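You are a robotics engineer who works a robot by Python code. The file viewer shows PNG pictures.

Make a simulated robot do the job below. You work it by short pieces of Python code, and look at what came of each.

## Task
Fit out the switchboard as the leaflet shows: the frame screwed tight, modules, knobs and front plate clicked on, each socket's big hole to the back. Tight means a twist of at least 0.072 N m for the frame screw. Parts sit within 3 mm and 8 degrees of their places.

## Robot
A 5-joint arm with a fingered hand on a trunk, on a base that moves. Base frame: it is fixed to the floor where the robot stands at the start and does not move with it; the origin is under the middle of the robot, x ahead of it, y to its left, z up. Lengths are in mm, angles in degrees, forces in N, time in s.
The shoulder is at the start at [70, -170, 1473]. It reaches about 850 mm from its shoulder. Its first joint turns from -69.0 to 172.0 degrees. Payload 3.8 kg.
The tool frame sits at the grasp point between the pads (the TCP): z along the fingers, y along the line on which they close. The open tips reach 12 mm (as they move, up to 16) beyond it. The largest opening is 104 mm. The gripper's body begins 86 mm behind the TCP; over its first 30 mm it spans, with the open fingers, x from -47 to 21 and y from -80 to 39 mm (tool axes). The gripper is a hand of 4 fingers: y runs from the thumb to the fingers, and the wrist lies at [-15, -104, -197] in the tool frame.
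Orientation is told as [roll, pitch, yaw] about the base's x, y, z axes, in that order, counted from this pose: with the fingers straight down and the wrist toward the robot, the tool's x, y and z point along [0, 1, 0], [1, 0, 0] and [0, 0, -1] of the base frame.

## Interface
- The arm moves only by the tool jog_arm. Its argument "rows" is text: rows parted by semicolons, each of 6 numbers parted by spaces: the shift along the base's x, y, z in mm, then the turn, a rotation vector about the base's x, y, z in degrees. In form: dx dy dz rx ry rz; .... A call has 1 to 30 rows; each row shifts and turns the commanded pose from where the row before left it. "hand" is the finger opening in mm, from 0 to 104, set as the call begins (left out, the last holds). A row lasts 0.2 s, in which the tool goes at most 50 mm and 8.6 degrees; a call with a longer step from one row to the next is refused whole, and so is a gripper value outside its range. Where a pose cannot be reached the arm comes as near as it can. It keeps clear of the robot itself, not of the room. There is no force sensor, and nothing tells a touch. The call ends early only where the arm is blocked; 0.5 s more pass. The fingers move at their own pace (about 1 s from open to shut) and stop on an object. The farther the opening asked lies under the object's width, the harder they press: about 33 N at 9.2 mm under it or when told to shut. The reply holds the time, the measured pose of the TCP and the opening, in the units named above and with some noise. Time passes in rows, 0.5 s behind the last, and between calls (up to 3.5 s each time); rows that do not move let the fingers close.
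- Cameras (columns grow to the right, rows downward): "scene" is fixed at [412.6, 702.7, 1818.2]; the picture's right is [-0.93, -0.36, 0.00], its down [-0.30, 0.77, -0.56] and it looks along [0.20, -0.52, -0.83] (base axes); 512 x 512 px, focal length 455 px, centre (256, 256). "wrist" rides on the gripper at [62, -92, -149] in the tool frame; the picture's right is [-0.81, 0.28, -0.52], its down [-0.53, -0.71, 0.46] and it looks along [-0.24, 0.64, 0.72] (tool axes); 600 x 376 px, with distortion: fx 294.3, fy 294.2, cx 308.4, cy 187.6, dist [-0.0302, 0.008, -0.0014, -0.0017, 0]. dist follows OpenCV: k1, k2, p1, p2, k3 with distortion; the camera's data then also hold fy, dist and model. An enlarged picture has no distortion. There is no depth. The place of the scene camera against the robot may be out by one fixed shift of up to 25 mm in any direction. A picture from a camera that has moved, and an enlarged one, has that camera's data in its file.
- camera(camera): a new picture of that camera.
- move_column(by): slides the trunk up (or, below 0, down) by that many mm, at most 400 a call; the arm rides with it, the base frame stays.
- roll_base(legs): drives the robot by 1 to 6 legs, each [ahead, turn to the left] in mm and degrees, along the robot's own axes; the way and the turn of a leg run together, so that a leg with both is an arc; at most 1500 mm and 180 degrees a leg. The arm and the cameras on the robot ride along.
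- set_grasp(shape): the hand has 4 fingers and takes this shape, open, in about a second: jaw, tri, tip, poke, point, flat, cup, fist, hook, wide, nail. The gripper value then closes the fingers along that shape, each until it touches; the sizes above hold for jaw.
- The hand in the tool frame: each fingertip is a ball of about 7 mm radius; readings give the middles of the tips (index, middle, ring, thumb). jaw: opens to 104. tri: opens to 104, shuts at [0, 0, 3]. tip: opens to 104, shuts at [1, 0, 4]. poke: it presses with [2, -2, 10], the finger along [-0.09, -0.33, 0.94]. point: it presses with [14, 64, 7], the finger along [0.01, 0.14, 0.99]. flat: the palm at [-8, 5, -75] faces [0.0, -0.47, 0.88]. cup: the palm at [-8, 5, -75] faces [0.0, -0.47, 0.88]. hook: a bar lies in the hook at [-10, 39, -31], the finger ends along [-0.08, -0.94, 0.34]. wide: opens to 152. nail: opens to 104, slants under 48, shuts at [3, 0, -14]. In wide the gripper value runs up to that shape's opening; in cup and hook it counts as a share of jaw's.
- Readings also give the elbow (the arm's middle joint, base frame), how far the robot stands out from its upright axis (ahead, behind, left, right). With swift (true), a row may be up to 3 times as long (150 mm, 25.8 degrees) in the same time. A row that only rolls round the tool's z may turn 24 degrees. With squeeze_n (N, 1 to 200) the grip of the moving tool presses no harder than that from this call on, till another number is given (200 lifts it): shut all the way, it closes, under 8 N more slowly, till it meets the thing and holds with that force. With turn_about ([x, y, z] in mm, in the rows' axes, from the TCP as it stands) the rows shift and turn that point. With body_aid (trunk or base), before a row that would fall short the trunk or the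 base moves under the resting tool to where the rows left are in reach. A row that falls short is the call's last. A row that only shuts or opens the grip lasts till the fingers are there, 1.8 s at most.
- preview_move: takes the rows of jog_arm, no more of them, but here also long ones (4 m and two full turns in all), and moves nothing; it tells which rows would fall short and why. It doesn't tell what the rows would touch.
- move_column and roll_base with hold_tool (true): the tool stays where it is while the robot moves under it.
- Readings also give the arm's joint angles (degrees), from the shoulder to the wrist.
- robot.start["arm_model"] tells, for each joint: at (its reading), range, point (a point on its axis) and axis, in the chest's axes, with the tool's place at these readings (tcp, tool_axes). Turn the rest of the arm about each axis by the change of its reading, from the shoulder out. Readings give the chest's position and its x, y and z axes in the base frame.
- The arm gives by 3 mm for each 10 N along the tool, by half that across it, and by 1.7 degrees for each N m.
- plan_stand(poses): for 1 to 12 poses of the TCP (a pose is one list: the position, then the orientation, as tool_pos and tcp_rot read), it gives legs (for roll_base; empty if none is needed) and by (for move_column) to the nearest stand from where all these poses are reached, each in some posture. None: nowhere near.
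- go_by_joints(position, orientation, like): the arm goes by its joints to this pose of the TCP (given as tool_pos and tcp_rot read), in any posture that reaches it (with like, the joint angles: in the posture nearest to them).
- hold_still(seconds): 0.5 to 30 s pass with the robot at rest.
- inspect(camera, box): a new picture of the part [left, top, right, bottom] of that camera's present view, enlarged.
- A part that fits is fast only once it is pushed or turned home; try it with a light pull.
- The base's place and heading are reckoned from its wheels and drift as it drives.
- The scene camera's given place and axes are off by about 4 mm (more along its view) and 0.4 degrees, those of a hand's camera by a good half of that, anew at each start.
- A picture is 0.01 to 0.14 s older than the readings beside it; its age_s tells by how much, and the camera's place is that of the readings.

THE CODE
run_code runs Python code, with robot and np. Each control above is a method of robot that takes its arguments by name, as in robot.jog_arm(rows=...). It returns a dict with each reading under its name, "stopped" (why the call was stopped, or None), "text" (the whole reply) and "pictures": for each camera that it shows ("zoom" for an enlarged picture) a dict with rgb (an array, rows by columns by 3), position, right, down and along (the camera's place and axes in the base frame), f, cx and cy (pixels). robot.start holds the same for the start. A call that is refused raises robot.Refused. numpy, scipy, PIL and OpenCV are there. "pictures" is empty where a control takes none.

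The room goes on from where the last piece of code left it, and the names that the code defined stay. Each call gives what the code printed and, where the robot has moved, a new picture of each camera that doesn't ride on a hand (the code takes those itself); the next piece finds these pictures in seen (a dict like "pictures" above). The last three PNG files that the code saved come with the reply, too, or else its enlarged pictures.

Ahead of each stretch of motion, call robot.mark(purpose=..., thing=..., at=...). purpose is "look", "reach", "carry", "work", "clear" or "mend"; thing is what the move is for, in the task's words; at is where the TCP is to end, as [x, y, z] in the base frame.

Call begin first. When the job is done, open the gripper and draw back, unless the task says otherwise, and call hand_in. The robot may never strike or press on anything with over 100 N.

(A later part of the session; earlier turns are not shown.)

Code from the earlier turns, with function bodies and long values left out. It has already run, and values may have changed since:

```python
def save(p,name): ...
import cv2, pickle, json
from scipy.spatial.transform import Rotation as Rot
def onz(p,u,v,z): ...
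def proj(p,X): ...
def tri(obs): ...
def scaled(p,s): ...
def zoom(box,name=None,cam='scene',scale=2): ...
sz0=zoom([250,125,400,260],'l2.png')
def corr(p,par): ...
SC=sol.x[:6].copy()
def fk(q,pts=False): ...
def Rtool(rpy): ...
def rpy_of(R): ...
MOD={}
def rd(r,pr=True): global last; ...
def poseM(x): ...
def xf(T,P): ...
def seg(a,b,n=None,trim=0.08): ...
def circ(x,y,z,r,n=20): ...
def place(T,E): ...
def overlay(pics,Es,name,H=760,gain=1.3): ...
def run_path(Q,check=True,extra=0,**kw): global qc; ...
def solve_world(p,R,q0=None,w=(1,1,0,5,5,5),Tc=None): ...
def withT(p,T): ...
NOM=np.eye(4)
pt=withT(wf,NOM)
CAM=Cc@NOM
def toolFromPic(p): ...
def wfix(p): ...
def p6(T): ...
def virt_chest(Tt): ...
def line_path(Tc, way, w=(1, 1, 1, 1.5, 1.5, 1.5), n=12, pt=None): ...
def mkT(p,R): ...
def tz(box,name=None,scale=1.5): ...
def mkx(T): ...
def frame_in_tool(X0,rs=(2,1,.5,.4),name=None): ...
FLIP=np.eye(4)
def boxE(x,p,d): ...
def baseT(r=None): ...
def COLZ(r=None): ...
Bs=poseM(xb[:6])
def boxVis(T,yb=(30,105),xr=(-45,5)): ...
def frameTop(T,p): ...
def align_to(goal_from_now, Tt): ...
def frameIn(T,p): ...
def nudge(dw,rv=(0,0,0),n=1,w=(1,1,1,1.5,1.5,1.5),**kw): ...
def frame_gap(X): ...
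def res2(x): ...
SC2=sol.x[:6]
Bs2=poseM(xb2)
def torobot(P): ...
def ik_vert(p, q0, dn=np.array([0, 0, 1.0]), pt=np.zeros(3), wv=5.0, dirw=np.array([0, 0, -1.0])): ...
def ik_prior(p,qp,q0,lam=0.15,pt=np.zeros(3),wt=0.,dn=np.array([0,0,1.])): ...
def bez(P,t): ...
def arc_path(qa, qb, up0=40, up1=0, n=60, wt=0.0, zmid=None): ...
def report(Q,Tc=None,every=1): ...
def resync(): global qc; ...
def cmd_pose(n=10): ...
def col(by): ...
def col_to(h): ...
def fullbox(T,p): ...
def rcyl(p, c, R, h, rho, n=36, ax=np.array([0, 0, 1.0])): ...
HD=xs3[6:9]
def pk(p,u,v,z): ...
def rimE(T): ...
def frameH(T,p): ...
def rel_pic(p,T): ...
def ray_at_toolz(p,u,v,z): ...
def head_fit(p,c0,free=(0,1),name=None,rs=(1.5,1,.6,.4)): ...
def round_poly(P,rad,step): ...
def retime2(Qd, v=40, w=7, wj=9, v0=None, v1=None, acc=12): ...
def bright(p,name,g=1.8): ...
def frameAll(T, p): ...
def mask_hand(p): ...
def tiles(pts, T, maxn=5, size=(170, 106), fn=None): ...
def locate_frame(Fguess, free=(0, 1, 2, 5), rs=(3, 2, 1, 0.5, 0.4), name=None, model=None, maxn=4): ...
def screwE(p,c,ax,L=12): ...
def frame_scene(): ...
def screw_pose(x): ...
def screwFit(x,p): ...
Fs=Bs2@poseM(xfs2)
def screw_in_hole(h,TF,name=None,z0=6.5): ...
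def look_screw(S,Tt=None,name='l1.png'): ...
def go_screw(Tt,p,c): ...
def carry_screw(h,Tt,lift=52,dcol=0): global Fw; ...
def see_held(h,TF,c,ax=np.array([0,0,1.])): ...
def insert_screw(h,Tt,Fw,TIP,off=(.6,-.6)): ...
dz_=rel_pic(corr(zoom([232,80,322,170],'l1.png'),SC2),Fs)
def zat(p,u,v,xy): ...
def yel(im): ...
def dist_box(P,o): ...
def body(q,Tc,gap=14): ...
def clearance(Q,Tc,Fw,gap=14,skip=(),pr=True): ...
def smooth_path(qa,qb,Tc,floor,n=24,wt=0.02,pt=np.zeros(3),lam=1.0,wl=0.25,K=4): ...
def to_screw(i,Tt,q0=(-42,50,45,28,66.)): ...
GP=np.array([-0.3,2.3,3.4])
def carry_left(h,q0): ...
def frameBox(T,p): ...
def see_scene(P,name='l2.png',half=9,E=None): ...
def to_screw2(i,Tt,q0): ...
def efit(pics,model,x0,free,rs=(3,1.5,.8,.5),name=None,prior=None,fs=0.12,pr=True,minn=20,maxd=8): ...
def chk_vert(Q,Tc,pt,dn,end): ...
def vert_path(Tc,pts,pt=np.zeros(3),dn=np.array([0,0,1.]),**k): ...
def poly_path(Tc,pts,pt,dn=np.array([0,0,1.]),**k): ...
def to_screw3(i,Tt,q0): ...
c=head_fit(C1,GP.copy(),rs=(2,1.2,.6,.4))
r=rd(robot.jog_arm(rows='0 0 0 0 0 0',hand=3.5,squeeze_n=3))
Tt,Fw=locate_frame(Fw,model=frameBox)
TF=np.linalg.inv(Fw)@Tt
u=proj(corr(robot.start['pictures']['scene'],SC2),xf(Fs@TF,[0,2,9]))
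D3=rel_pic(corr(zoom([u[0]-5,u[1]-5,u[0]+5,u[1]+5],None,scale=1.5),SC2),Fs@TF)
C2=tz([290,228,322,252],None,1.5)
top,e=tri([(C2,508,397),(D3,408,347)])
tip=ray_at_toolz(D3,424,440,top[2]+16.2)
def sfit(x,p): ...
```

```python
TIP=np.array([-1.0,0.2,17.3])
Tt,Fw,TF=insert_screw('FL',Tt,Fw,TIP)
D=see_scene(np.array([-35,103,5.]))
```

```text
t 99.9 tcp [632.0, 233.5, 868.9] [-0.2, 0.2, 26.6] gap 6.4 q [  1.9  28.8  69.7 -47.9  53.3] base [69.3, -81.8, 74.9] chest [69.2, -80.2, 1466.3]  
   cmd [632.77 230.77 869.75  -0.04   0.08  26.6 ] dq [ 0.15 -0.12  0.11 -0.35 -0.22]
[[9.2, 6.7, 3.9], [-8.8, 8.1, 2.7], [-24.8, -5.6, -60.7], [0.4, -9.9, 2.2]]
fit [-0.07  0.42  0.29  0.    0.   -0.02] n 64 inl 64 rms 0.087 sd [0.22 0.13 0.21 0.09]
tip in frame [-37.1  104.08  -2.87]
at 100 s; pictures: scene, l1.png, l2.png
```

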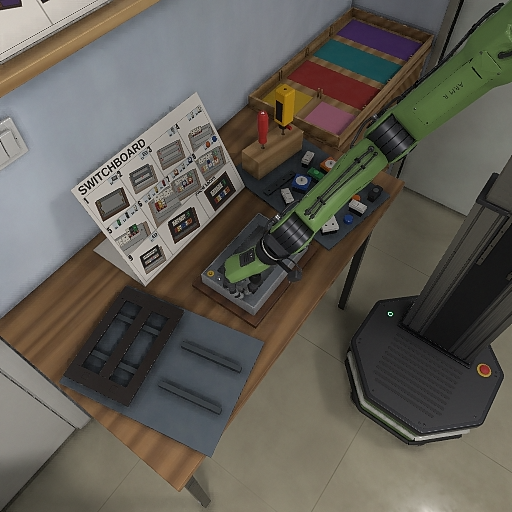

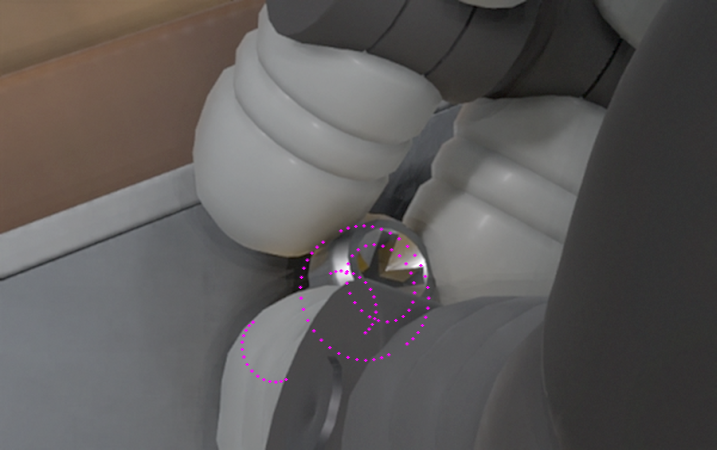

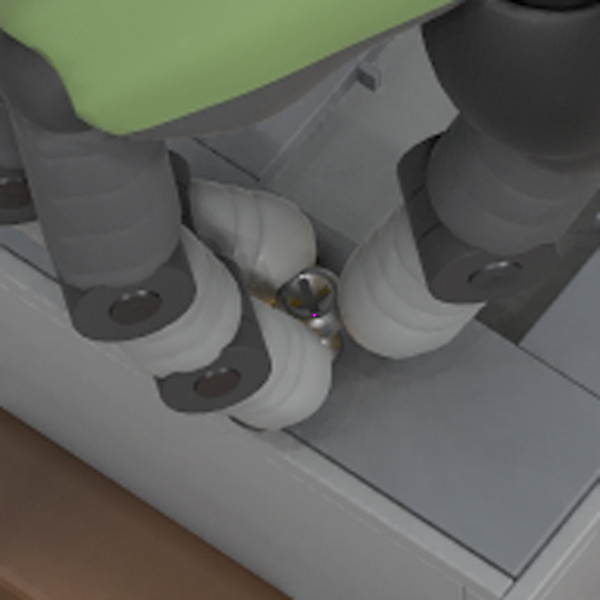

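```python
resync(); Tc=virt_chest(Tt)
run_path(vert_path(Tc,[xf(Fw,[-35.4,103.4,-3.2])],TIP,n=1,blend=False))
Tt,Fw=locate_frame(Fw,model=frameBox); TF=np.linalg.inv(Fw)@Tt; t=xf(TF,TIP); print('tip in frame',t)
if np.linalg.norm(t[:2]-[-35.2,103.2])<1.2:
    r=rd(robot.jog_arm(rows='0 0 0 0 0 0',hand=8))
D=see_scene(np.array([-35,103,5.]),E=lambda p:rcyl(p,[-35.1,103.1,5.55],*HD))
```

```text
t 100.6 tcp [632.9, 228.9, 869.8] [-0.1, 0.2, 26.4] gap 5.5 q [  1.7  29.   69.8 -47.8  53.7] base [69.3, -81.8, 74.9] chest [69.3, -80.3, 1466.2]  
   cmd [633.17 230.74 869.8   -0.14  -0.02  26.88] dq [-0.02  0.04  0.21 -0.41  0.44]
fit [-0.76 -0.8   0.08  0.    0.    0.13] n 100 inl 100 rms 0.100 sd [0.19 0.12 0.18 0.08]
tip in frame [-35.5  102.06  -3.37]
t 101.0 tcp [632.9, 228.9, 869.9] [-0.1, 0.2, 26.4] gap 4.9 q [  1.7  29.   69.8 -47.8  53.7] base [69.3, -81.8, 74.9] chest [69.2, -80.2, 1466.3]
at 101 s; pictures: scene, l2.png
```

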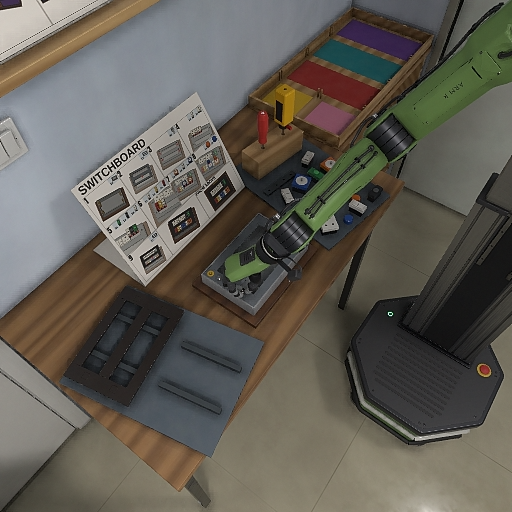

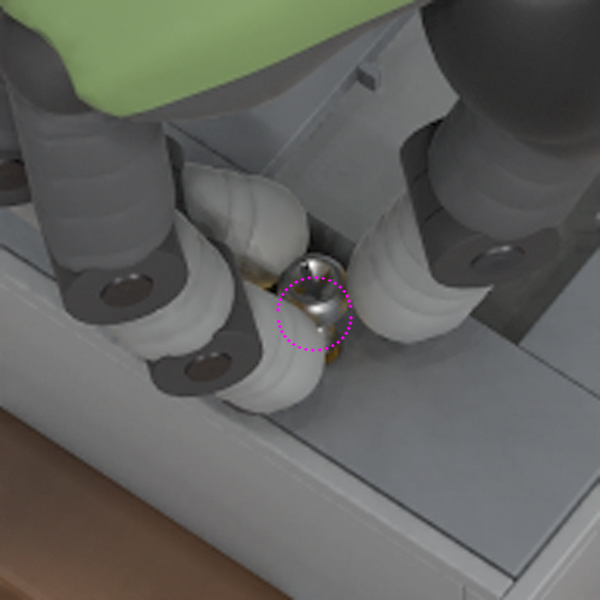

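```python
r=rd(robot.hold_still(seconds=0.5)); print(r['fingertips'])
D=see_scene(np.array([-35,103,5.]),E=lambda p:rcyl(p,[-35.1,103.1,5.55],*HD))
```

```text
t 101.8 tcp [633.1, 228.8, 869.7] [-0.1, 0.2, 26.4] gap 6.1 q [  1.7  29.   69.7 -47.8  53.6] base [69.3, -81.8, 74.9] chest [69.2, -80.3, 1466.3]  
[[9.2, 7.8, 3.8], [-9.9, 8.1, 3.2], [-24.8, -5.6, -60.7], [0.1, -10.9, 3.3]]
at 102 s; pictures: scene, l2.png
```

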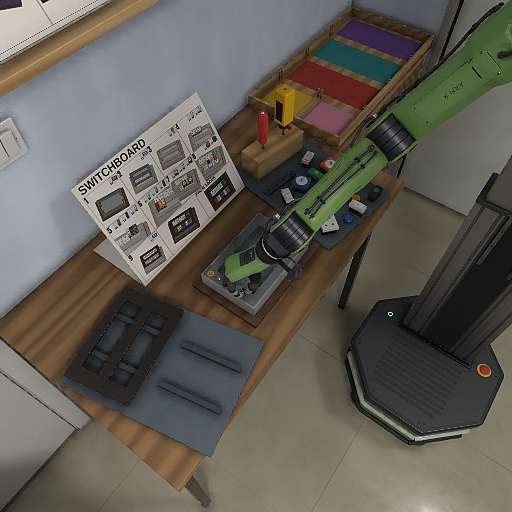

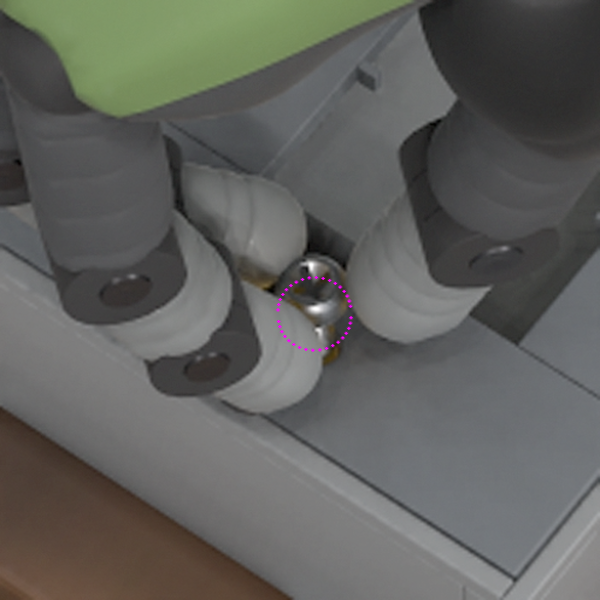

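```python
r=rd(robot.jog_arm(rows='0 0 0 0 0 0',hand=13)); print(r['fingertips'])
D=see_scene(np.array([-35,103,5.]),E=lambda p:rcyl(p,[-35.1,103.1,5.55],*HD))
```

```text
t 102.7 tcp [633.1, 228.9, 869.8] [-0.1, 0.2, 26.4] gap 14.7 q [  1.7  29.   69.7 -47.8  53.7] base [69.3, -81.8, 74.9] chest [69.2, -80.3, 1466.3]  
[[8.0, 12.8, 4.7], [-8.9, 13.2, 2.5], [-25.0, -6.9, -56.1], [-0.3, -13.6, 2.7]]
at 103 s; pictures: scene, l2.png
```

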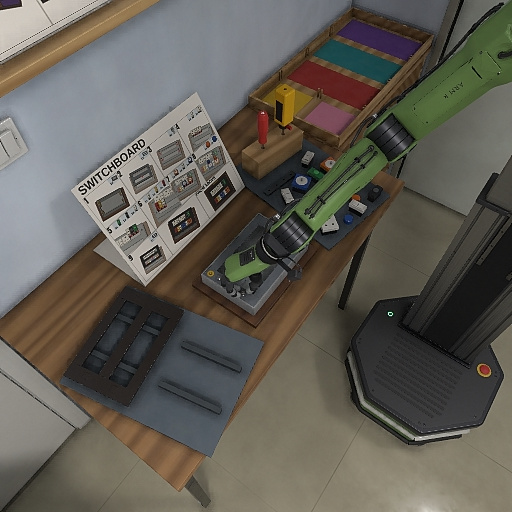

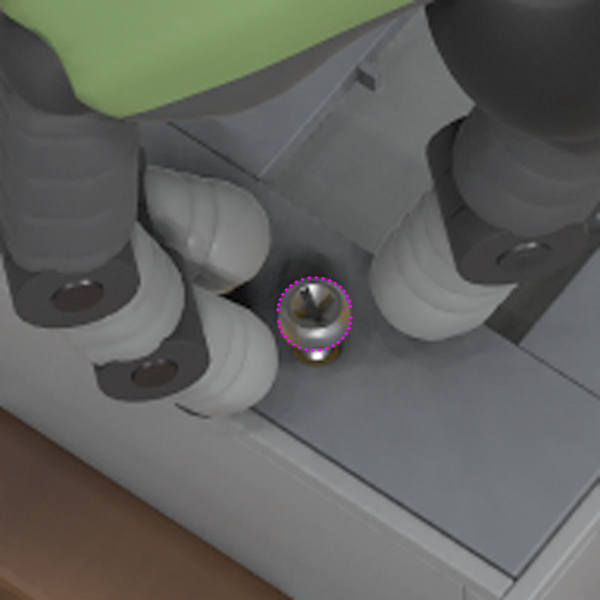

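```python
DRV=np.array([186.6,-391.0,181.5]); DYAW=-9.4
Tc=virt_chest(Tt); resync(); Tc=virt_chest(Tt)
Gw=xf(Fw,DRV-[0,0,35]); gy=p6(Fw)[5]+DYAW+90; print(Gw,gy,COLZ())
def shifted(Tc,d): T=Tc.copy(); T[:3,3]+=T[:3,0]*d; return T
for d in (-200,-230,-260,-290):
    T2=shifted(Tc,d); q,T,e=solve_world(Gw,Rtool([0,0,gy]),np.array([-52,73,52,32,81.]),Tc=T2); print(d,q,e)
    for dz in (50,90): q,e=ik_vert(xf(np.linalg.inv(T2),Gw+[0,0,dz]),q); print('   ',dz,q,rpy_of((T2@fk(q))[:3,:3]),np.abs(e).max().round(2))
```

```text
[ 725.62 -303.7  1000.45] 66.25869775421128 1465.0
-200 [-51.43  69.72  45.92  38.59  76.5 ] [-0.  -0.  20.3  0.  -0.   0. ]
    50 [-56.65  77.54  36.96  63.77  63.14] [ 0.01 -0.04 92.4 ] 0.0
    90 [-59.54  81.69  31.9   75.86  56.47] [ -0.    -0.04 104.91] 0.0
-230 [-51.74  72.78  48.96  35.64  79.57] [-0.   -0.    9.79  0.   -0.    0.  ]
    50 [-55.59  79.36  40.16  58.83  67.35] [ 0.01 -0.04 89.6 ] 0.0
    90 [-58.13  83.49  34.65  71.6   60.67] [  0.    -0.04 102.32] 0.0
-260 [-52.07  76.13  51.51  33.19  82.94] [-0.   -0.   -3.26  0.   -0.    0.  ]
    50 [-54.5   81.09  43.59  52.94  72.43] [ 0.01 -0.04 85.57] 0.0
    90 [-56.64  85.15  37.58  66.55  65.59] [ 0.   -0.04 98.65] 0.0
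-290 [-52.41  79.75  53.51  31.25  86.57] [ -0.    -0.   -18.68   0.    -0.     0.  ]
    50 [-53.52  82.82  47.41  45.83  78.57] [ 0.02 -0.04 80.15] 0.0
    90 [-55.2   86.74  40.8   60.58  71.24] [ 0.01 -0.04 93.91] 0.0
at 103 s; pictures: none, as the robot has not moved
```

```python
robot.mark(purpose='reach',thing='power screwdriver',at=Gw.round().tolist())
T2=shifted(Tc,-252); qG,T,e=solve_world(Gw,Rtool([0,0,gy]),np.array([-52,73,52,32,81.]),Tc=T2); qH,e=ik_vert(xf(np.linalg.inv(T2),Gw+[0,0,72]),qG); print(qG,qH)
A=xf(Tt,GP); Q1=poly_path(Tc,[A+[0,0,14]],GP)
Q2=smooth_path(Q1[-1],qH,Tc,lambda t:A[2]+14+min(150*t,60),pt=GP,wl=0.1)
Q=retime2(np.vstack([Q1,Q2[1:]]),v=42,v0=9,v1=9); report(Q,Tc,3); cl=clearance(Q[3:],Tc,Fw,gap=75); assert min(cl.values())>3
for d in np.linspace(0,-252,8): clearance([qH],shifted(Tc,d),Fw,gap=75)
```

```text
[-51.98  75.21  50.88  33.79  82.01] [-56.03  82.91  39.4   62.19  67.13]
[  2.  29.  70. -48.  54.] box [-38. 103.  15.] [-0.  0. 26.]
[ -6.  35.  78. -45.  59.] box [-10.  78.  40.] [ 0. -5. 28.]
[-28.  53.  81. -20.  69.] box [58.  2. 73.] [ -2. -11.  45.]
[-43.  67.  71.   7.  74.] box [113. -60. 101.] [-3. -7. 62.]
[-51.  76.  57.  33.  73.] box [ 155. -107.  144.] [-2. -2. 77.]
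[-55.  82.  43.  56.  69.] box [ 182. -133.  200.] [-0. -0. 90.]
[-56.  83.  39.  62.  67.] box [ 188. -139.  219.] [ 0. -0. 94.]
{'block': 142, 'yellow': 150, 'chuck': 218, 'red': 116, 'box': 23, 'leaf': 32, 'leaf2': 18, 'table': 69}
{'block': 194, 'yellow': 181, 'chuck': 231, 'red': 120, 'box': 225, 'leaf': 97, 'leaf2': 20, 'table': 253}
{'block': 184, 'yellow': 148, 'chuck': 203, 'red': 90, 'box': 225, 'leaf': 97, 'leaf2': 22, 'table': 253}
{'block': 181, 'yellow': 113, 'chuck': 177, 'red': 66, 'box': 230, 'leaf': 98, 'leaf2': 29, 'table': 253}
{'block': 181, 'yellow': 79, 'chuck': 154, 'red': 55, 'box': 240, 'leaf': 98, 'leaf2': 29, 'table': 253}
{'block': 181, 'yellow': 48, 'chuck': 137, 'red': 55, 'box': 255, 'leaf': 101, 'leaf2': 37, 'table': 253}
{'block': 181, 'yellow': 25, 'chuck': 128, 'red': 58, 'box': 273, 'leaf': 113, 'leaf2': 64, 'table': 253}
{'block': 181, 'yellow': 24, 'chuck': 127, 'red': 56, 'box': 295, 'leaf': 134, 'leaf2': 93, 'table': 253}
{'block': 181, 'yellow': 28, 'chuck': 129, 'red': 60, 'box': 319, 'leaf': 161, 'leaf2': 125, 'table': 253}
at 103 s; pictures: none, as the robot has not moved
```

```python
run_path(Q,hand=72)
r=rd(robot.roll_base(legs=[[-252,0]])); r=rd(robot.hold_still(seconds=1.0)); print(r['chest axes'])
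wg=robot.camera(camera='wrist')['pictures']['wrist']; save(scaled(wg,2),'l1.png')
```

```text
t 106.7 tcp [792.8, -60.3, 1071.8] [-0.4, -0.6, 94.1] gap 74.8 q [-55.4  82.5  39.4  62.1  66.6] base [69.3, -81.8, 74.9] chest [69.4, -80.4, 1466.5]  
   cmd [ 793.1   -60.56 1074.61    0.02   -0.01   94.13] dq [ 0.63 -0.41 -0.   -0.09 -0.53]
t 108.3 tcp [726.7, -302.2, 1072.7] [-0.4, -0.9, 94.2] gap 74.8 q [-55.4  82.3  39.4  62.   66.5] base [3.9, -321.1, 74.7] chest [3.5, -325.2, 1465.7]  
t 109.3 tcp [729.1, -298.2, 1071.1] [-0.4, -0.7, 94.2] gap 74.8 q [-55.5  82.4  39.4  62.   66.6] base [4.0, -320.8, 74.7] chest [5.8, -319.5, 1465.6]  
[[0.2601, 0.9656, 0.0001], [-0.9656, 0.2601, 0.0004], [0.0003, -0.0002, 1.0]]
at 109 s; pictures: scene, l1.png
```

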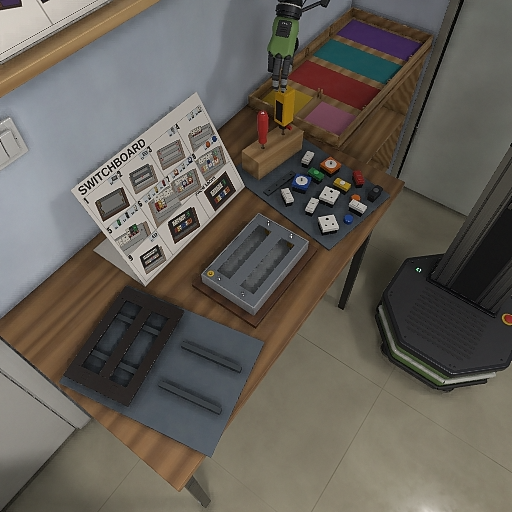

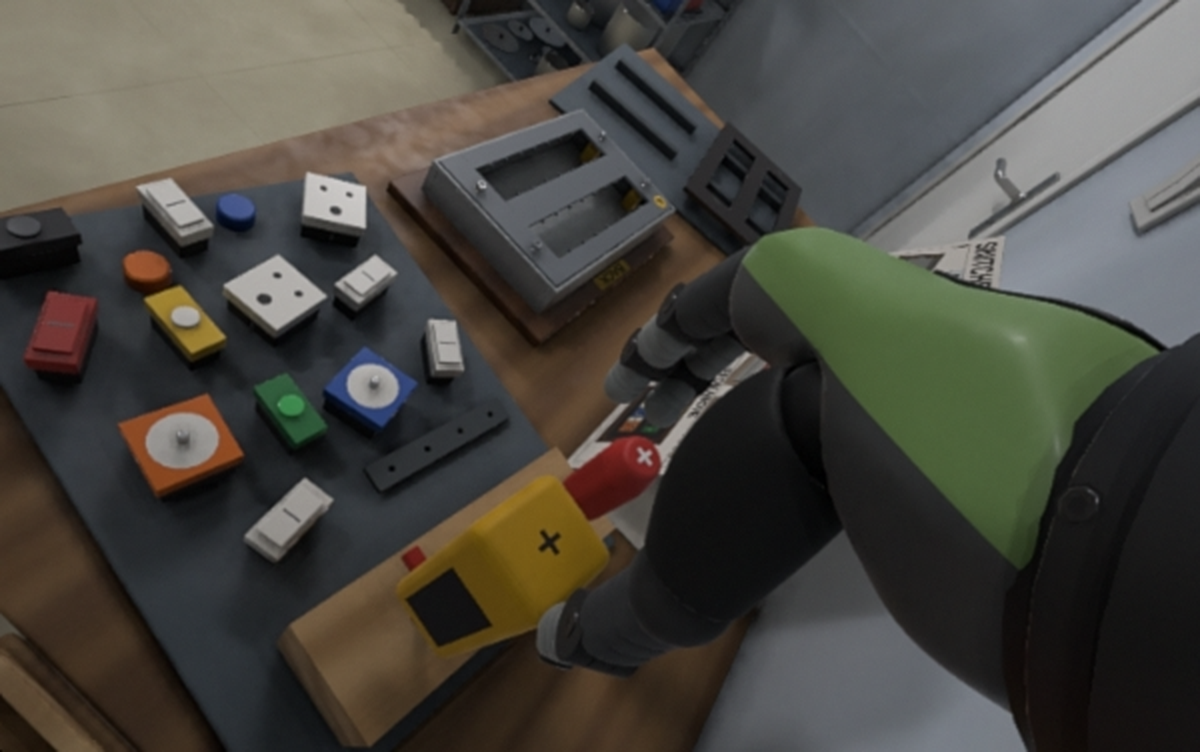

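```python
Tt,Fw=locate_frame(Fw,free=range(6),rs=(6,4,2,1,.6,.5),model=frameBox); TF=np.linalg.inv(Fw)@Tt; print(p6(Fw))
def fz_(box,scale=1.5): return withT(tz(box,None,scale),TF@CAM)
def sz_(box,scale=1.5): return rel_pic(corr(zoom(box,None,scale=scale),SC2),Fs)
G_w=[fz_(b) for b in ([0,75,130,157],[70,80,200,162],[0,130,130,212],[110,120,240,202],[50,175,180,257],[150,150,280,232],[100,220,200,290])]
G_s=[sz_(b) for b in ([262,145,347,230],[308,145,393,230],[295,175,380,260])]
G_d=[fz_([185,225,325,340],2)]; G_ds=[sz_([255,75,320,140],2)]
print(tri([(G_d[0],*proj(G_d[0],onz(withT(wg,TF@CAM),549/2-.25,542/2-.25,181))),(dz_,605,102)]))
save(G_d[0],'l1.png')
```

```text
fit [-0.63 -1.97  0.8   0.2   0.1   0.19] n 299 inl 251 rms 0.089 sd [0.05 0.16 0.12 0.02 0.03 0.01]
[640.31 119.68 855.19   0.21   0.21 -14.15]
(array([ 187.97, -391.19,  180.88]), [0.15, 0.15])
at 109 s; pictures: l1.png
```

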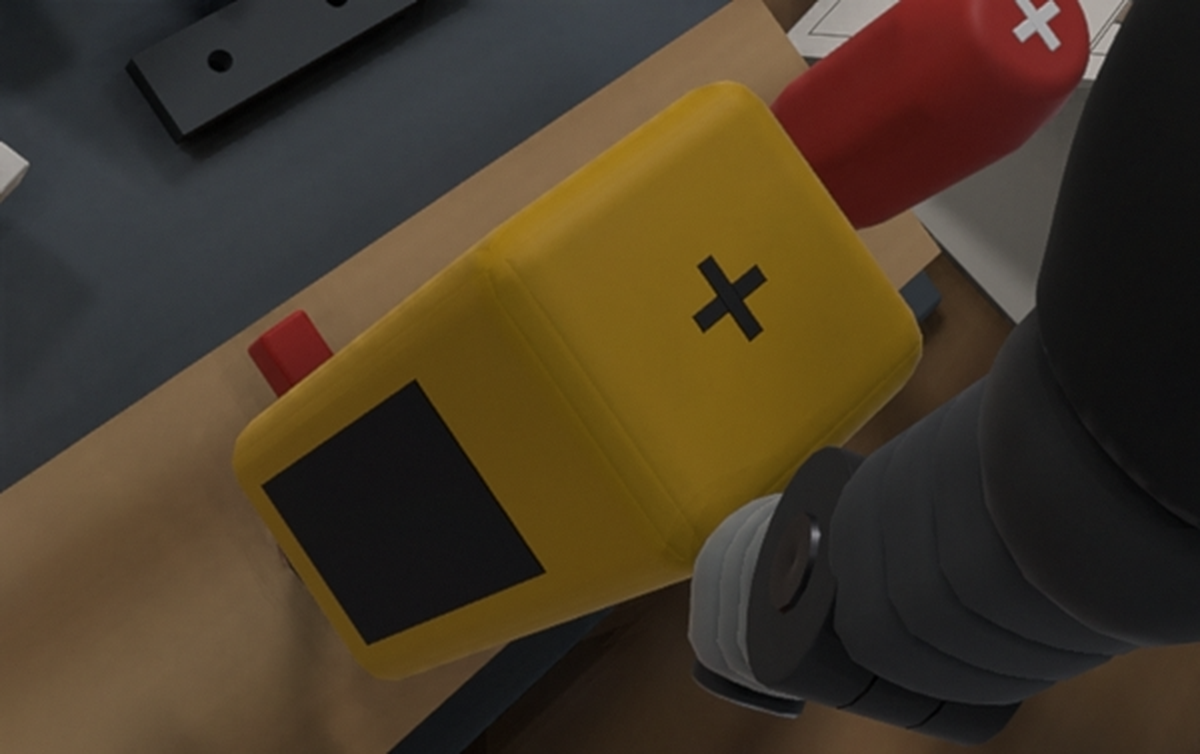

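```python
FAR=np.array([0,0,1e5,1,0,0.])
def box_sil(p,T,c,h,rho=0.,n=12,trim=.12,extra=(),T0_=None):
    # outline edges of a (rounded) box; extra: also these creases (axis,s1,s2)
    cam=xf(np.linalg.inv(T),p['position'])-c; camS=cam if T0_ is None else xf(np.linalg.inv(T0_),p['position'])-c; hi=np.array(h)-rho; out=[]
    for a in range(3):
        b_,d=(a+1)%3,(a+2)%3
        for s1 in(1,-1):
            for s2 in(1,-1):
                f1=s1*camS[b_]>h[b_]; f2=s2*camS[d]>h[d]; A=np.zeros(3); A[b_]=s1*hi[b_]; A[d]=s2*hi[d]; e=np.zeros(3); e[a]=1
                if f1!=f2 or (f1 and f2 and ((a,s1,s2) in extra or (extra=='top' and a!=2 and ((b_==2 and s1==1) or (d==2 and s2==1))))) if not isinstance(extra,str) else (f1!=f2 or (f1 and f2 and a!=2 and ((b_==2 and s1==1) or (d==2 and s2==1)))):
                    if f1!=f2:
                        nn=np.cross(e,A-cam); nn/=np.linalg.norm(nn); nn*=np.sign(nn@A)
                    else: nn=np.zeros(3); nn[b_]=s1*.707; nn[d]=s2*.707
                    out.append(seg(A+rho*nn+c-e*hi[a],A+rho*nn+c+e*hi[a],n,trim))
                else: out.append(np.tile(FAR,(n,1)))
    E=np.vstack(out); far=E[:,2]>9e4; E=place(T,E); E[far]=np.r_[p['position']-1e3*np.array(p['along']),1,0,0]; return E
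def drvE(x,p):
    T=poseM(x[:6]); a,b_,L,rho=x[6:10]; E=[box_sil(p,T,np.array([0,0,-L/2]),[a,b_,L/2],rho,n=16)]
    s=np.sign(xf(np.linalg.inv(T),p['position'])[1]); w,z0,z1=x[10:13]; y=s*(b_+.2)
    E.append(place(T,np.vstack([seg((-w,y,z0),(w,y,z0),10),seg((-w,y,z1),(w,y,z1),10),seg((-w,y,z0),(-w,y,z1),14),seg((w,y,z0),(w,y,z1),14)])))
    return np.vstack(E)
xd=efit(G_d+G_ds,drvE,[188,-391.2,181,0,0,-9.4,20,20,104,4,14,-32,-92],range(13),rs=(3,2,1.2,.8,.5),name='l1.png')
```

```text
fit [ 188.32 -391.28  179.83   -0.54    0.31   -9.39   20.93   20.83  106.88    5.44   12.99  -29.07  -93.3 ] n 203 inl 201 rms 0.077 sd [0.03 0.04 0.08 0.03 0.04 0.08 0.03 0.05 0.14 0.13 0.03 0.1  0.11]
at 109 s; pictures: l1.png
```

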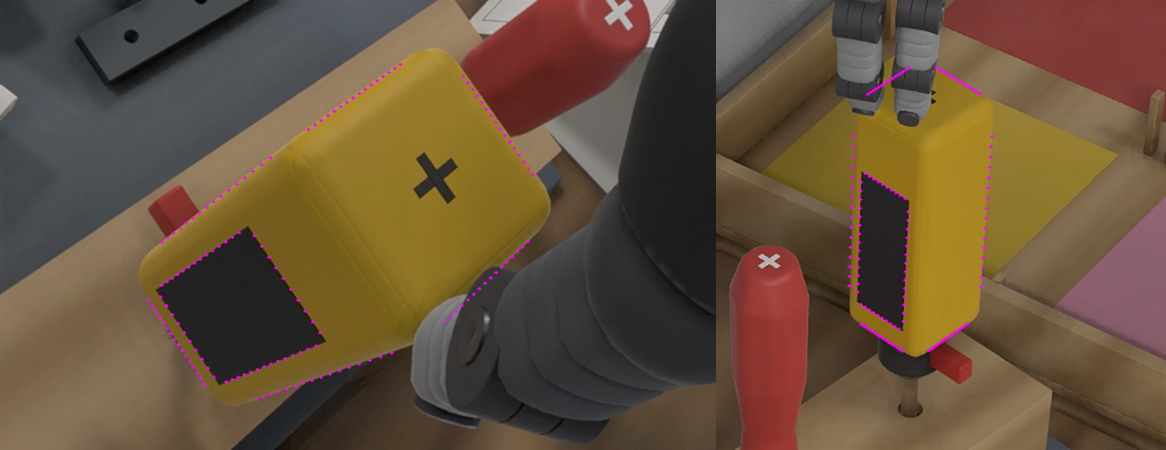

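```python
DD=xd[6:13].copy(); DRV0=xd[:6].copy()
Ms=np.linalg.inv(Fs)@Bs2@np.linalg.inv(Bs)   # first scene calibration -> frame coordinates
WIDE={'sA','sB','blu','ora'}
def modE(T,p,wide,d,T0_=None,body=True,n=12):
    l,w,hc,bl,bw,H=d; w=w+(11.25 if wide else 0); bw=bw+(11.25 if wide else 0)
    E=[box_sil(p,T,np.array([0,0,-hc/2]),[l,w,hc/2],0.5,n=n,extra='top',T0_=T0_)]
    if body:
        Eb=box_sil(p,T,np.array([0,0,-(hc+H)/2]),[bl,bw,(H-hc)/2],0.5,n=n,T0_=T0_); L=xf(np.linalg.inv(T),Eb[:,:3]); L0=L if T0_ is None else L
        Eb[L[:,2]>-hc-6]=np.r_[p['position']-1e3*np.array(p['along']),1,0,0]; E.append(Eb)
    return np.vstack(E)
MD=[22.3,11.1,9,20,10,32]; MF={}
for k,v in MOD.items():
    P=xf(Ms,[v[0],v[1],836.4]); o=xf(Ms,corr(sz0,SC)['position']); P=o+(P-o)*(-15-o[2])/(P[2]-o[2])
    x0=np.r_[P,0,0,v[2]+14.9]; T0m=poseM(x0)
    pics=[p for p in G_w+G_s if (lambda u:20<u[0]<p['rgb'].shape[1]-20 and 20<u[1]<p['rgb'].shape[0]-20)(proj(p,P))]
    try:
        x=efit(pics,lambda x,p:modE(poseM(x[:6]),p,k in WIDE,x[6:],T0m,body=False),np.r_[x0,MD],[0,1,2,5],rs=(3,2,1.2,.8),pr=False)
        x=efit(pics,lambda x,p:modE(poseM(x[:6]),p,k in WIDE,x[6:],T0m,body=False),x,[0,1,2,5,6,7,8],rs=(1,.7,.5),pr=False)
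        print(k,x[[0,1,2,5]],x[6:9],efit.n); MF[k]=x[:6]
    except Exception as e: print(k,e)
overlay([G_w[1],G_s[1]],[np.vstack([modE(poseM(x),p,k in WIDE,MD) for k,x in MF.items()]) for p in (G_w[1],G_s[1])],'l1.png',H=700)
```

```text
sA [ -34.1  -303.51  -15.81  -82.82] [22.54 10.94 10.54] 415
sB [ -83.05 -215.21  -15.88  -41.38] [22.52 10.89 10.82] 314
wD [  61.67 -232.99  -15.62  -36.23] [22.51 10.96 10.9 ] 250
wB [ -14.02 -243.76  -15.87  -80.23] [22.65 11.   10.45] 386
wC [  95.95 -394.55  -15.73  -81.45] [22.56 10.99 10.68] 138
wA [-118.33 -315.27  -15.86   -1.32] [22.43 11.05 10.48] 299
grn [  40.29 -350.85  -15.5    -6.31] [22.5  11.01 10.72] 228
yel [ -42.23 -360.45  -15.59   -2.51] [22.47 10.96 10.71] 341
red [ -67.02 -412.46  -15.68  -43.56] [22.27 10.93 10.55] 132
blk [-132.91 -391.93  -15.86  -96.47] [22.45 10.73 10.94] 170
blu [  57.24 -300.3   -15.69   14.06] [22.32 11.15 10.5 ] 210
ora [  24.03 -407.56  -15.5  -101.53] [22.53 10.91 10.75] 255
at 109 s; pictures: l1.png
```

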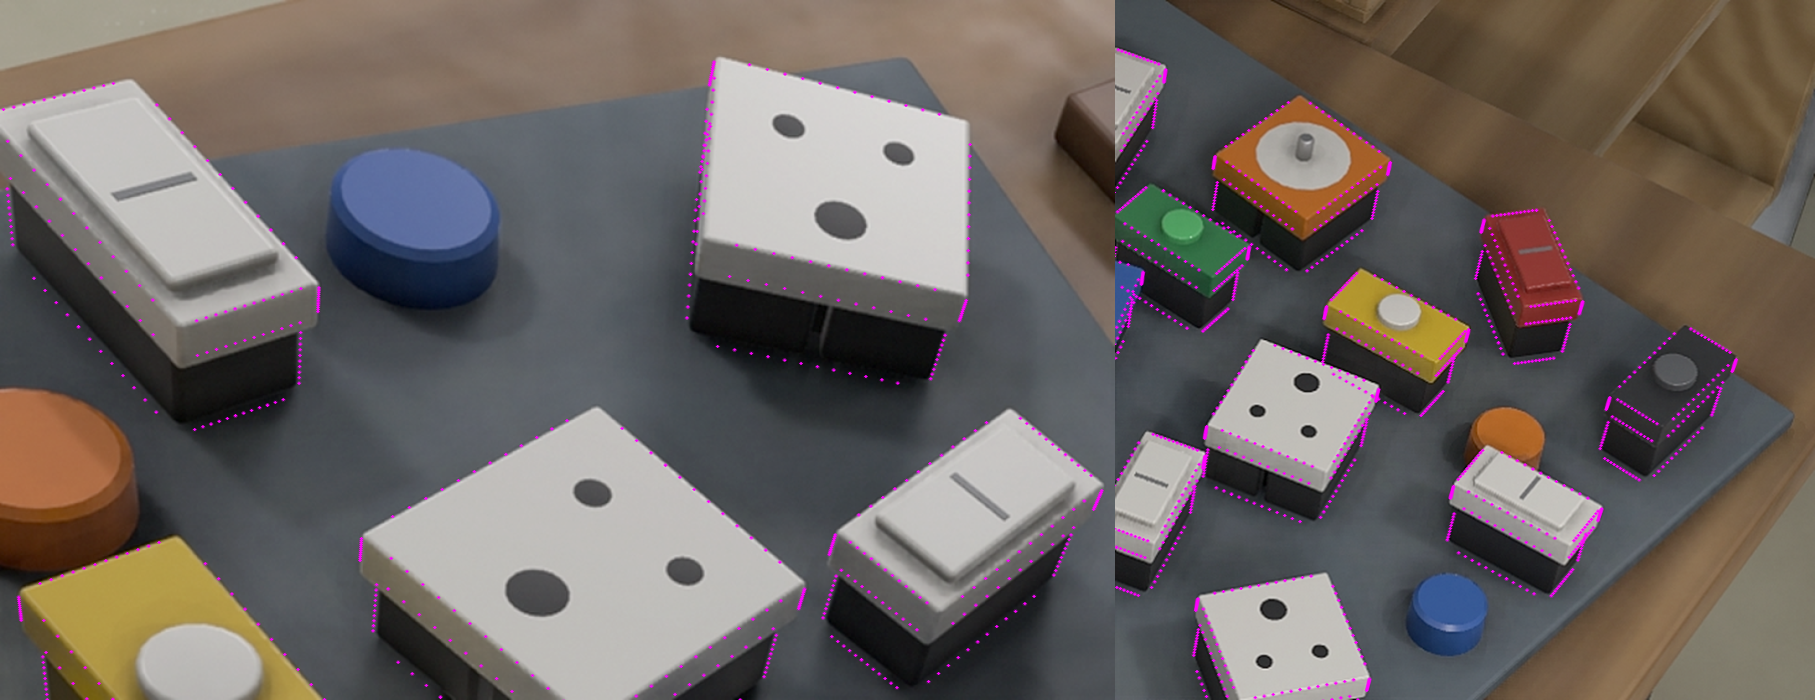

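```python
MD=[22.5,10.95,10.7,20,9.8,31]
for k in ('sA','sB','wA','wB','red','yel'):
    x0=MF[k]; T0m=poseM(x0); P=x0[:3]
    pics=[p for p in G_w+G_s if (lambda u:20<u[0]<p['rgb'].shape[1]-20 and 20<u[1]<p['rgb'].shape[0]-20)(proj(p,P))]
    x=efit(pics,lambda x,p:modE(poseM(x[:6]),p,k in WIDE,x[6:],T0m),np.r_[x0,MD],[9,10,11],rs=(1.5,1,.7,.5),pr=False); print(k,x[9:],efit.sd)
KN={}
for k,u in (('kb',(672,694)),('ko',(721,556))):
    P=onz(rel_pic(corr(sz0,SC2),Fs),*u,-39)
    pics=[p for p in G_w+G_s if (lambda u:40<u[0]<p['rgb'].shape[1]-40 and 40<u[1]<p['rgb'].shape[0]-40)(proj(p,P))]
    x=efit(pics,lambda x,p:rcyl(p,x[:3],x[3],x[4],1.,n=60),np.r_[P,13,14],range(5),rs=(3,2,1.2,.8,.5),name='l%d.png'%(len(KN)+1)); KN[k]=x
pickle.dump(dict(MF=MF,KN=KN,DD=DD,DRV0=DRV0,CAM=CAM,NOM=NOM,SC2=SC2,Fs=Fs,Bs2=Bs2),open('calib.pkl','wb'))
```

```text
sA [19.35  9.95 28.51] [0.2  0.15 0.74]
sB [19.48  9.83 28.51] [ 0.18  0.07 12.8 ]
wA [19.86  9.55 29.23] [0.05 0.04 0.25]
wB [19.99  9.59 28.51] [ 3.28  0.89 12.8 ]
red [19.49  9.86 29.29] [0.08 0.04 0.1 ]
yel [20.17  9.48 28.51] [0.07 0.05 0.2 ]
fit [-115.51 -273.29  -39.82   12.77   13.49] n 195 inl 185 rms 0.112 sd [0.02 0.02 0.03 0.03 0.11]
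fit [ -95.12 -349.75  -40.56   12.47   16.52] n 129 inl 116 rms 0.119 sd [0.03 0.03 0.06 0.03 0.2 ]
at 109 s; pictures: l1.png, l2.png
```

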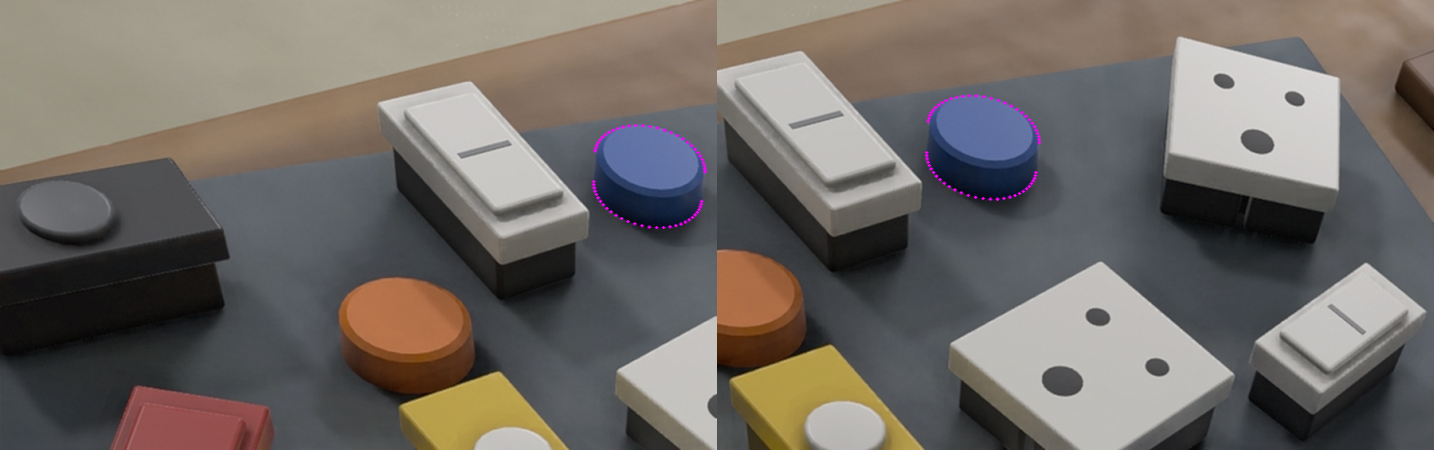

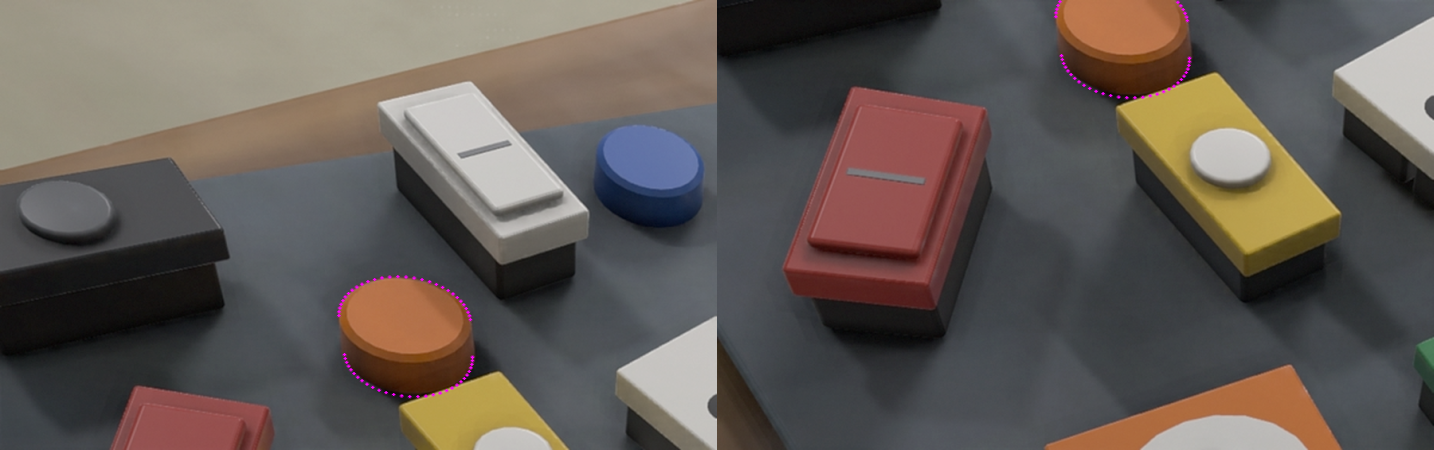

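```python
MD=[22.5,10.95,10.7,19.8,9.7,30.5]
Dw=Fw@poseM(DRV0); resync(); Tc=virt_chest(Tt)
G=xf(Dw,[0,0,-35]); gy=p6(Dw)[5]+90
q,T,e=solve_world(G,Rtool([0,0,gy]),Tc=Tc); print(q,e); G[2]=T[2,3]
Q=retime2(poly_path(Tc,[G+[0,0,50],G],np.zeros(3),rad=10),v=18,w=6,v0=8,v1=4); report(Q,Tc,2); clearance(Q,Tc,Fw,gap=72,skip=('yellow','chuck'))
assert abs(e[2])<7
run_path(Q); print(last['fingertips'])
wg=robot.camera(camera='wrist')['pictures']['wrist']; save(scaled(wg,1.5),'l2.png'); Tt=toolFromPic(wg)
def drv_in_tool(X0,name=None,rs=(3,2,1,.5),free=range(6)):
    ps=[mask_hand(tz(b)) for b in ([200,200,370,306],[250,170,400,264])]
    x=efit(ps,lambda x,p:drvE(np.r_[p6(X0@poseM(x)),DD],p),np.zeros(6),free,rs=rs,name=name); return X0@poseM(x)
Xd=drv_in_tool(np.linalg.inv(Tt)@Dw,'l1.png',free=(0,1,2,5)); print(p6(FLIP@Xd))
```

```text
[-51.94  74.41  49.97  34.62  81.1 ] [-0.   -0.    0.03  0.   -0.    0.  ]
[-56.  82.  39.  62.  67.] box [ 185. -386.  218.] [-0. -1. 94.]
[-55.  80.  42.  54.  71.] box [ 186. -393.  194.] [-0.  0. 86.]
[-53.  77.  47.  43.  76.] box [ 186. -394.  164.] [-0.  0. 75.]
[-52.  75.  49.  36.  80.] box [ 186. -394.  148.] [-0.  0. 68.]
[-52.  74.  50.  35.  81.] box [ 186. -394.  145.] [-0. -0. 66.]
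{'block': 107, 'red': 13, 'box': 280, 'leaf': 128, 'leaf2': 118, 'table': 179}
t 111.8 tcp [729.9, -308.8, 998.2] [-0.1, -0.1, 66.7] gap 74.8 q [-51.8  74.3  49.5  35.3  80.8] base [4.0, -320.8, 74.7] chest [5.8, -319.5, 1465.6]  
   cmd [ 728.63 -306.78  998.77   -0.13    0.08   66.41] dq [ 0.14 -0.11 -0.47  0.68 -0.3 ]
[[8.9, 43.0, 3.8], [-9.4, 43.0, 3.4], [-24.8, -6.6, -55.2], [-0.6, -44.0, 3.2]]
fit [ 0.63 -0.19  0.3   0.    0.   -0.36] n 82 inl 79 rms 0.054 sd [0.06 0.1  0.29 0.09]
[  1.27   1.05  35.27  -0.49   0.52 -90.46]
at 112 s; pictures: scene, l2.png, l1.png
```

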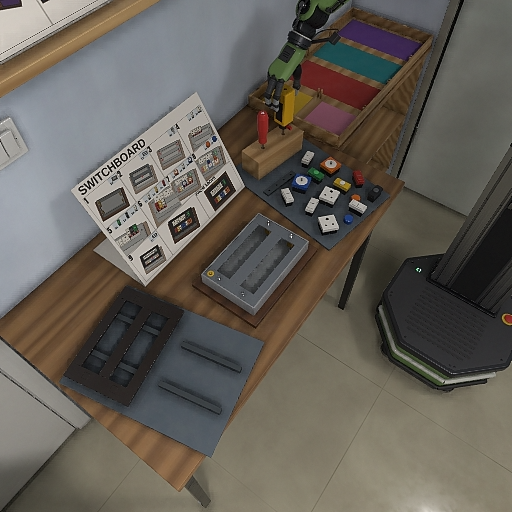

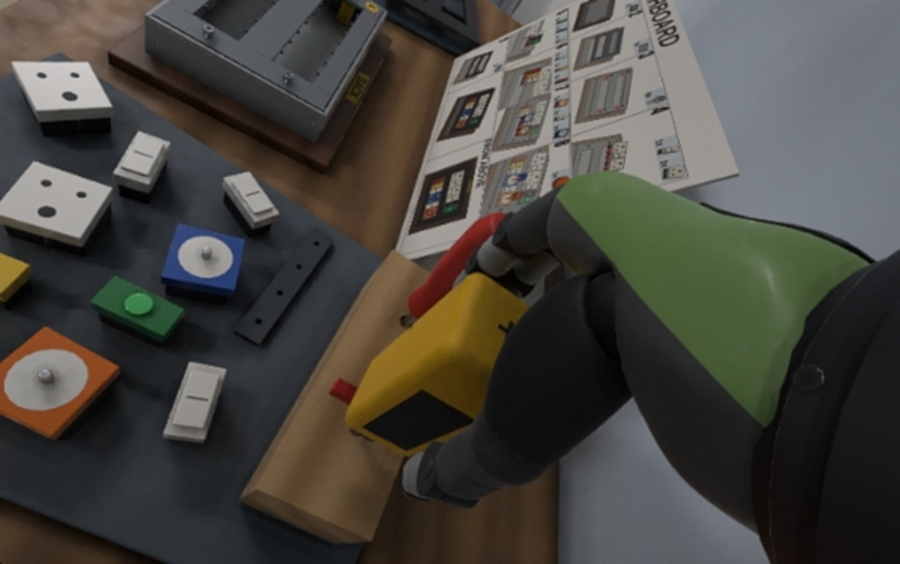

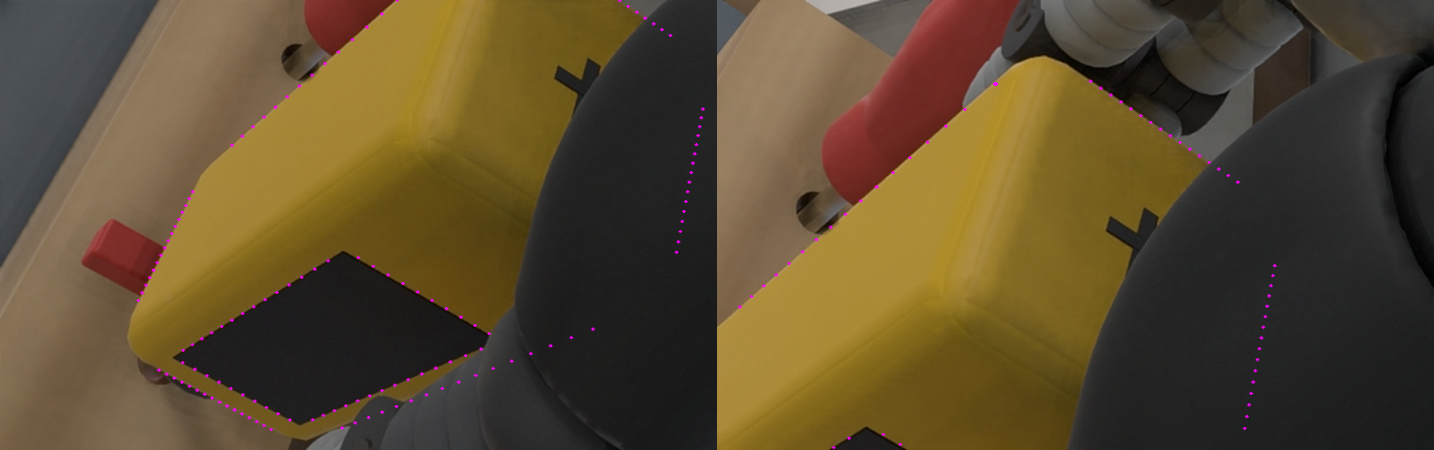

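```python
r=rd(robot.jog_arm(rows='0 0 0 0 0 0',hand=0,squeeze_n=30)); print(r['fingertips'])
Xd=drv_in_tool(Xd); print(p6(FLIP@Xd))
Tt=toolFromPic(robot.camera(camera='wrist')['pictures']['wrist']); resync(); Tc=virt_chest(Tt)
robot.mark(purpose='carry',thing='power screwdriver',at=xf(Fw,[37,-105,185]).round().tolist())
dn=-Xd[:3,2]; pt=xf(Xd,[0,0,-155]); A=xf(Tt,pt); print(dn,pt)
Q=retime2(poly_path(Tc,[A+[0,0,82]],pt,dn,blend=40),v=22,w=6,v0=6,v1=8)
run_path(Q); print(last['fingertips'])
wg=robot.camera(camera='wrist')['pictures']['wrist']; save(scaled(wg,1.5),'l2.png'); Tt=toolFromPic(wg)
Xd=drv_in_tool(Xd); print(p6(FLIP@Xd))
Sb=sz_([255,75,325,145],2); save(Sb,'l1.png')
Wb=tz([185,255,265,315],'l3.png')
```

```text
t 114.1 tcp [729.8, -308.9, 997.7] [-0.1, -0.1, 66.7] gap 34.8 q [-51.8  74.2  49.5  35.3  80.8] base [4.0, -320.8, 74.7] chest [6.1, -319.6, 1465.5]  
[[8.0, 23.7, 4.2], [-8.7, 23.2, 3.1], [-24.9, -7.2, -57.9], [-0.3, -27.6, 3.8]]
fit [ -5.8  -18.25 -20.32  14.67  -5.45  -0.28] n 79 inl 67 rms 0.101 sd [0.14 0.33 1.02 0.1  0.08 0.18]
Traceback (most recent call last):
  File "code103", line 2, in <module>
    Xd=drv_in_tool(Xd); print(p6(FLIP@Xd))
  File "code102", line 11, in drv_in_tool
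    x=efit(ps,lambda x,p:drvE(np.r_[p6(X0@poseM(x)),DD],p),np.zeros(6),free,rs=rs,name=name); return X0@poseM(x)
  File "code85", line 19, in efit
    if inl.sum()<minn or np.abs(x-np.array(x0,float)).max()>maxd: raise RuntimeError('fit: implausible')
                                                                  ^^^^^^^^^^^^^^^^^^^^^^^^^^^^^^^^^^^^^^
RuntimeError: fit: implausible
at 114 s; pictures: scene, 455_zoom.png, 456_zoom.png
```

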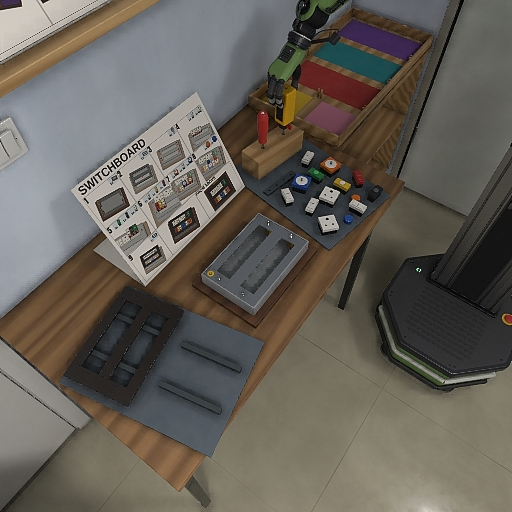

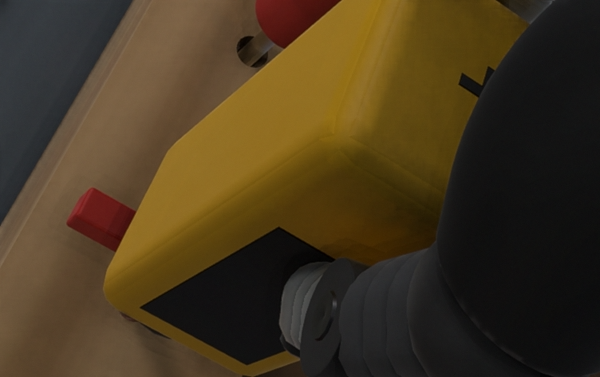

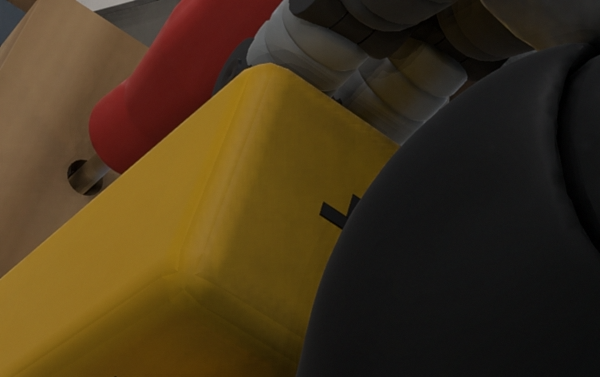

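```python
def drv_in_tool(X0,TF=None,name=None,rs=(2.5,1.5,1,.5),sbox=None):
    ps=[mask_hand(tz(b)) for b in ([200,200,370,306],[250,170,400,264])]
    if TF is not None:
        u=proj(corr(robot.start['pictures']['scene'],SC2),xf(Fs@TF@X0,[0,0,-70])); ps=[ps[0],rel_pic(corr(zoom([u[0]-32,u[1]-32,u[0]+32,u[1]+32],None,scale=1.5),SC2),Fs@TF),ps[1]]
    x=efit(ps,lambda x,p:drvE(np.r_[p6(X0@poseM(x)),DD],p),np.zeros(6),range(6),rs=rs,name=name,prior=lambda y:y*np.array([.05,.05,.5,.2,.2,.1])); return X0@poseM(x)
Tt,Fw=locate_frame(Fw,model=frameBox,rs=(5,3,2,1,.5)); TF=np.linalg.inv(Fw)@Tt
X0=Xd.copy(); Tp=mkT([0,0,170],np.eye(3)); X0=Tp@mkT([0,0,0],Rot.from_euler('x',-1.2,degrees=True).as_matrix())@np.linalg.inv(Tp)@X0; print(p6(FLIP@X0))
Xd=drv_in_tool(X0,TF,'l1.png'); print(p6(FLIP@Xd))
```

```text
fit [ 1.46  0.61 -1.38  0.    0.   -0.1 ] n 259 inl 236 rms 0.119 sd [0.03 0.11 0.08 0.01]
[ -3.03   1.05  35.25   0.71   0.53 -90.44]
fit [-0.32  0.69 -1.22  0.16 -0.36 -0.19] n 161 inl 158 rms 0.099 sd [0.06 0.08 0.03 0.06 0.05 0.06]
[ -2.33   1.38  34.04   0.87   0.17 -90.64]
at 114 s; pictures: l1.png
```

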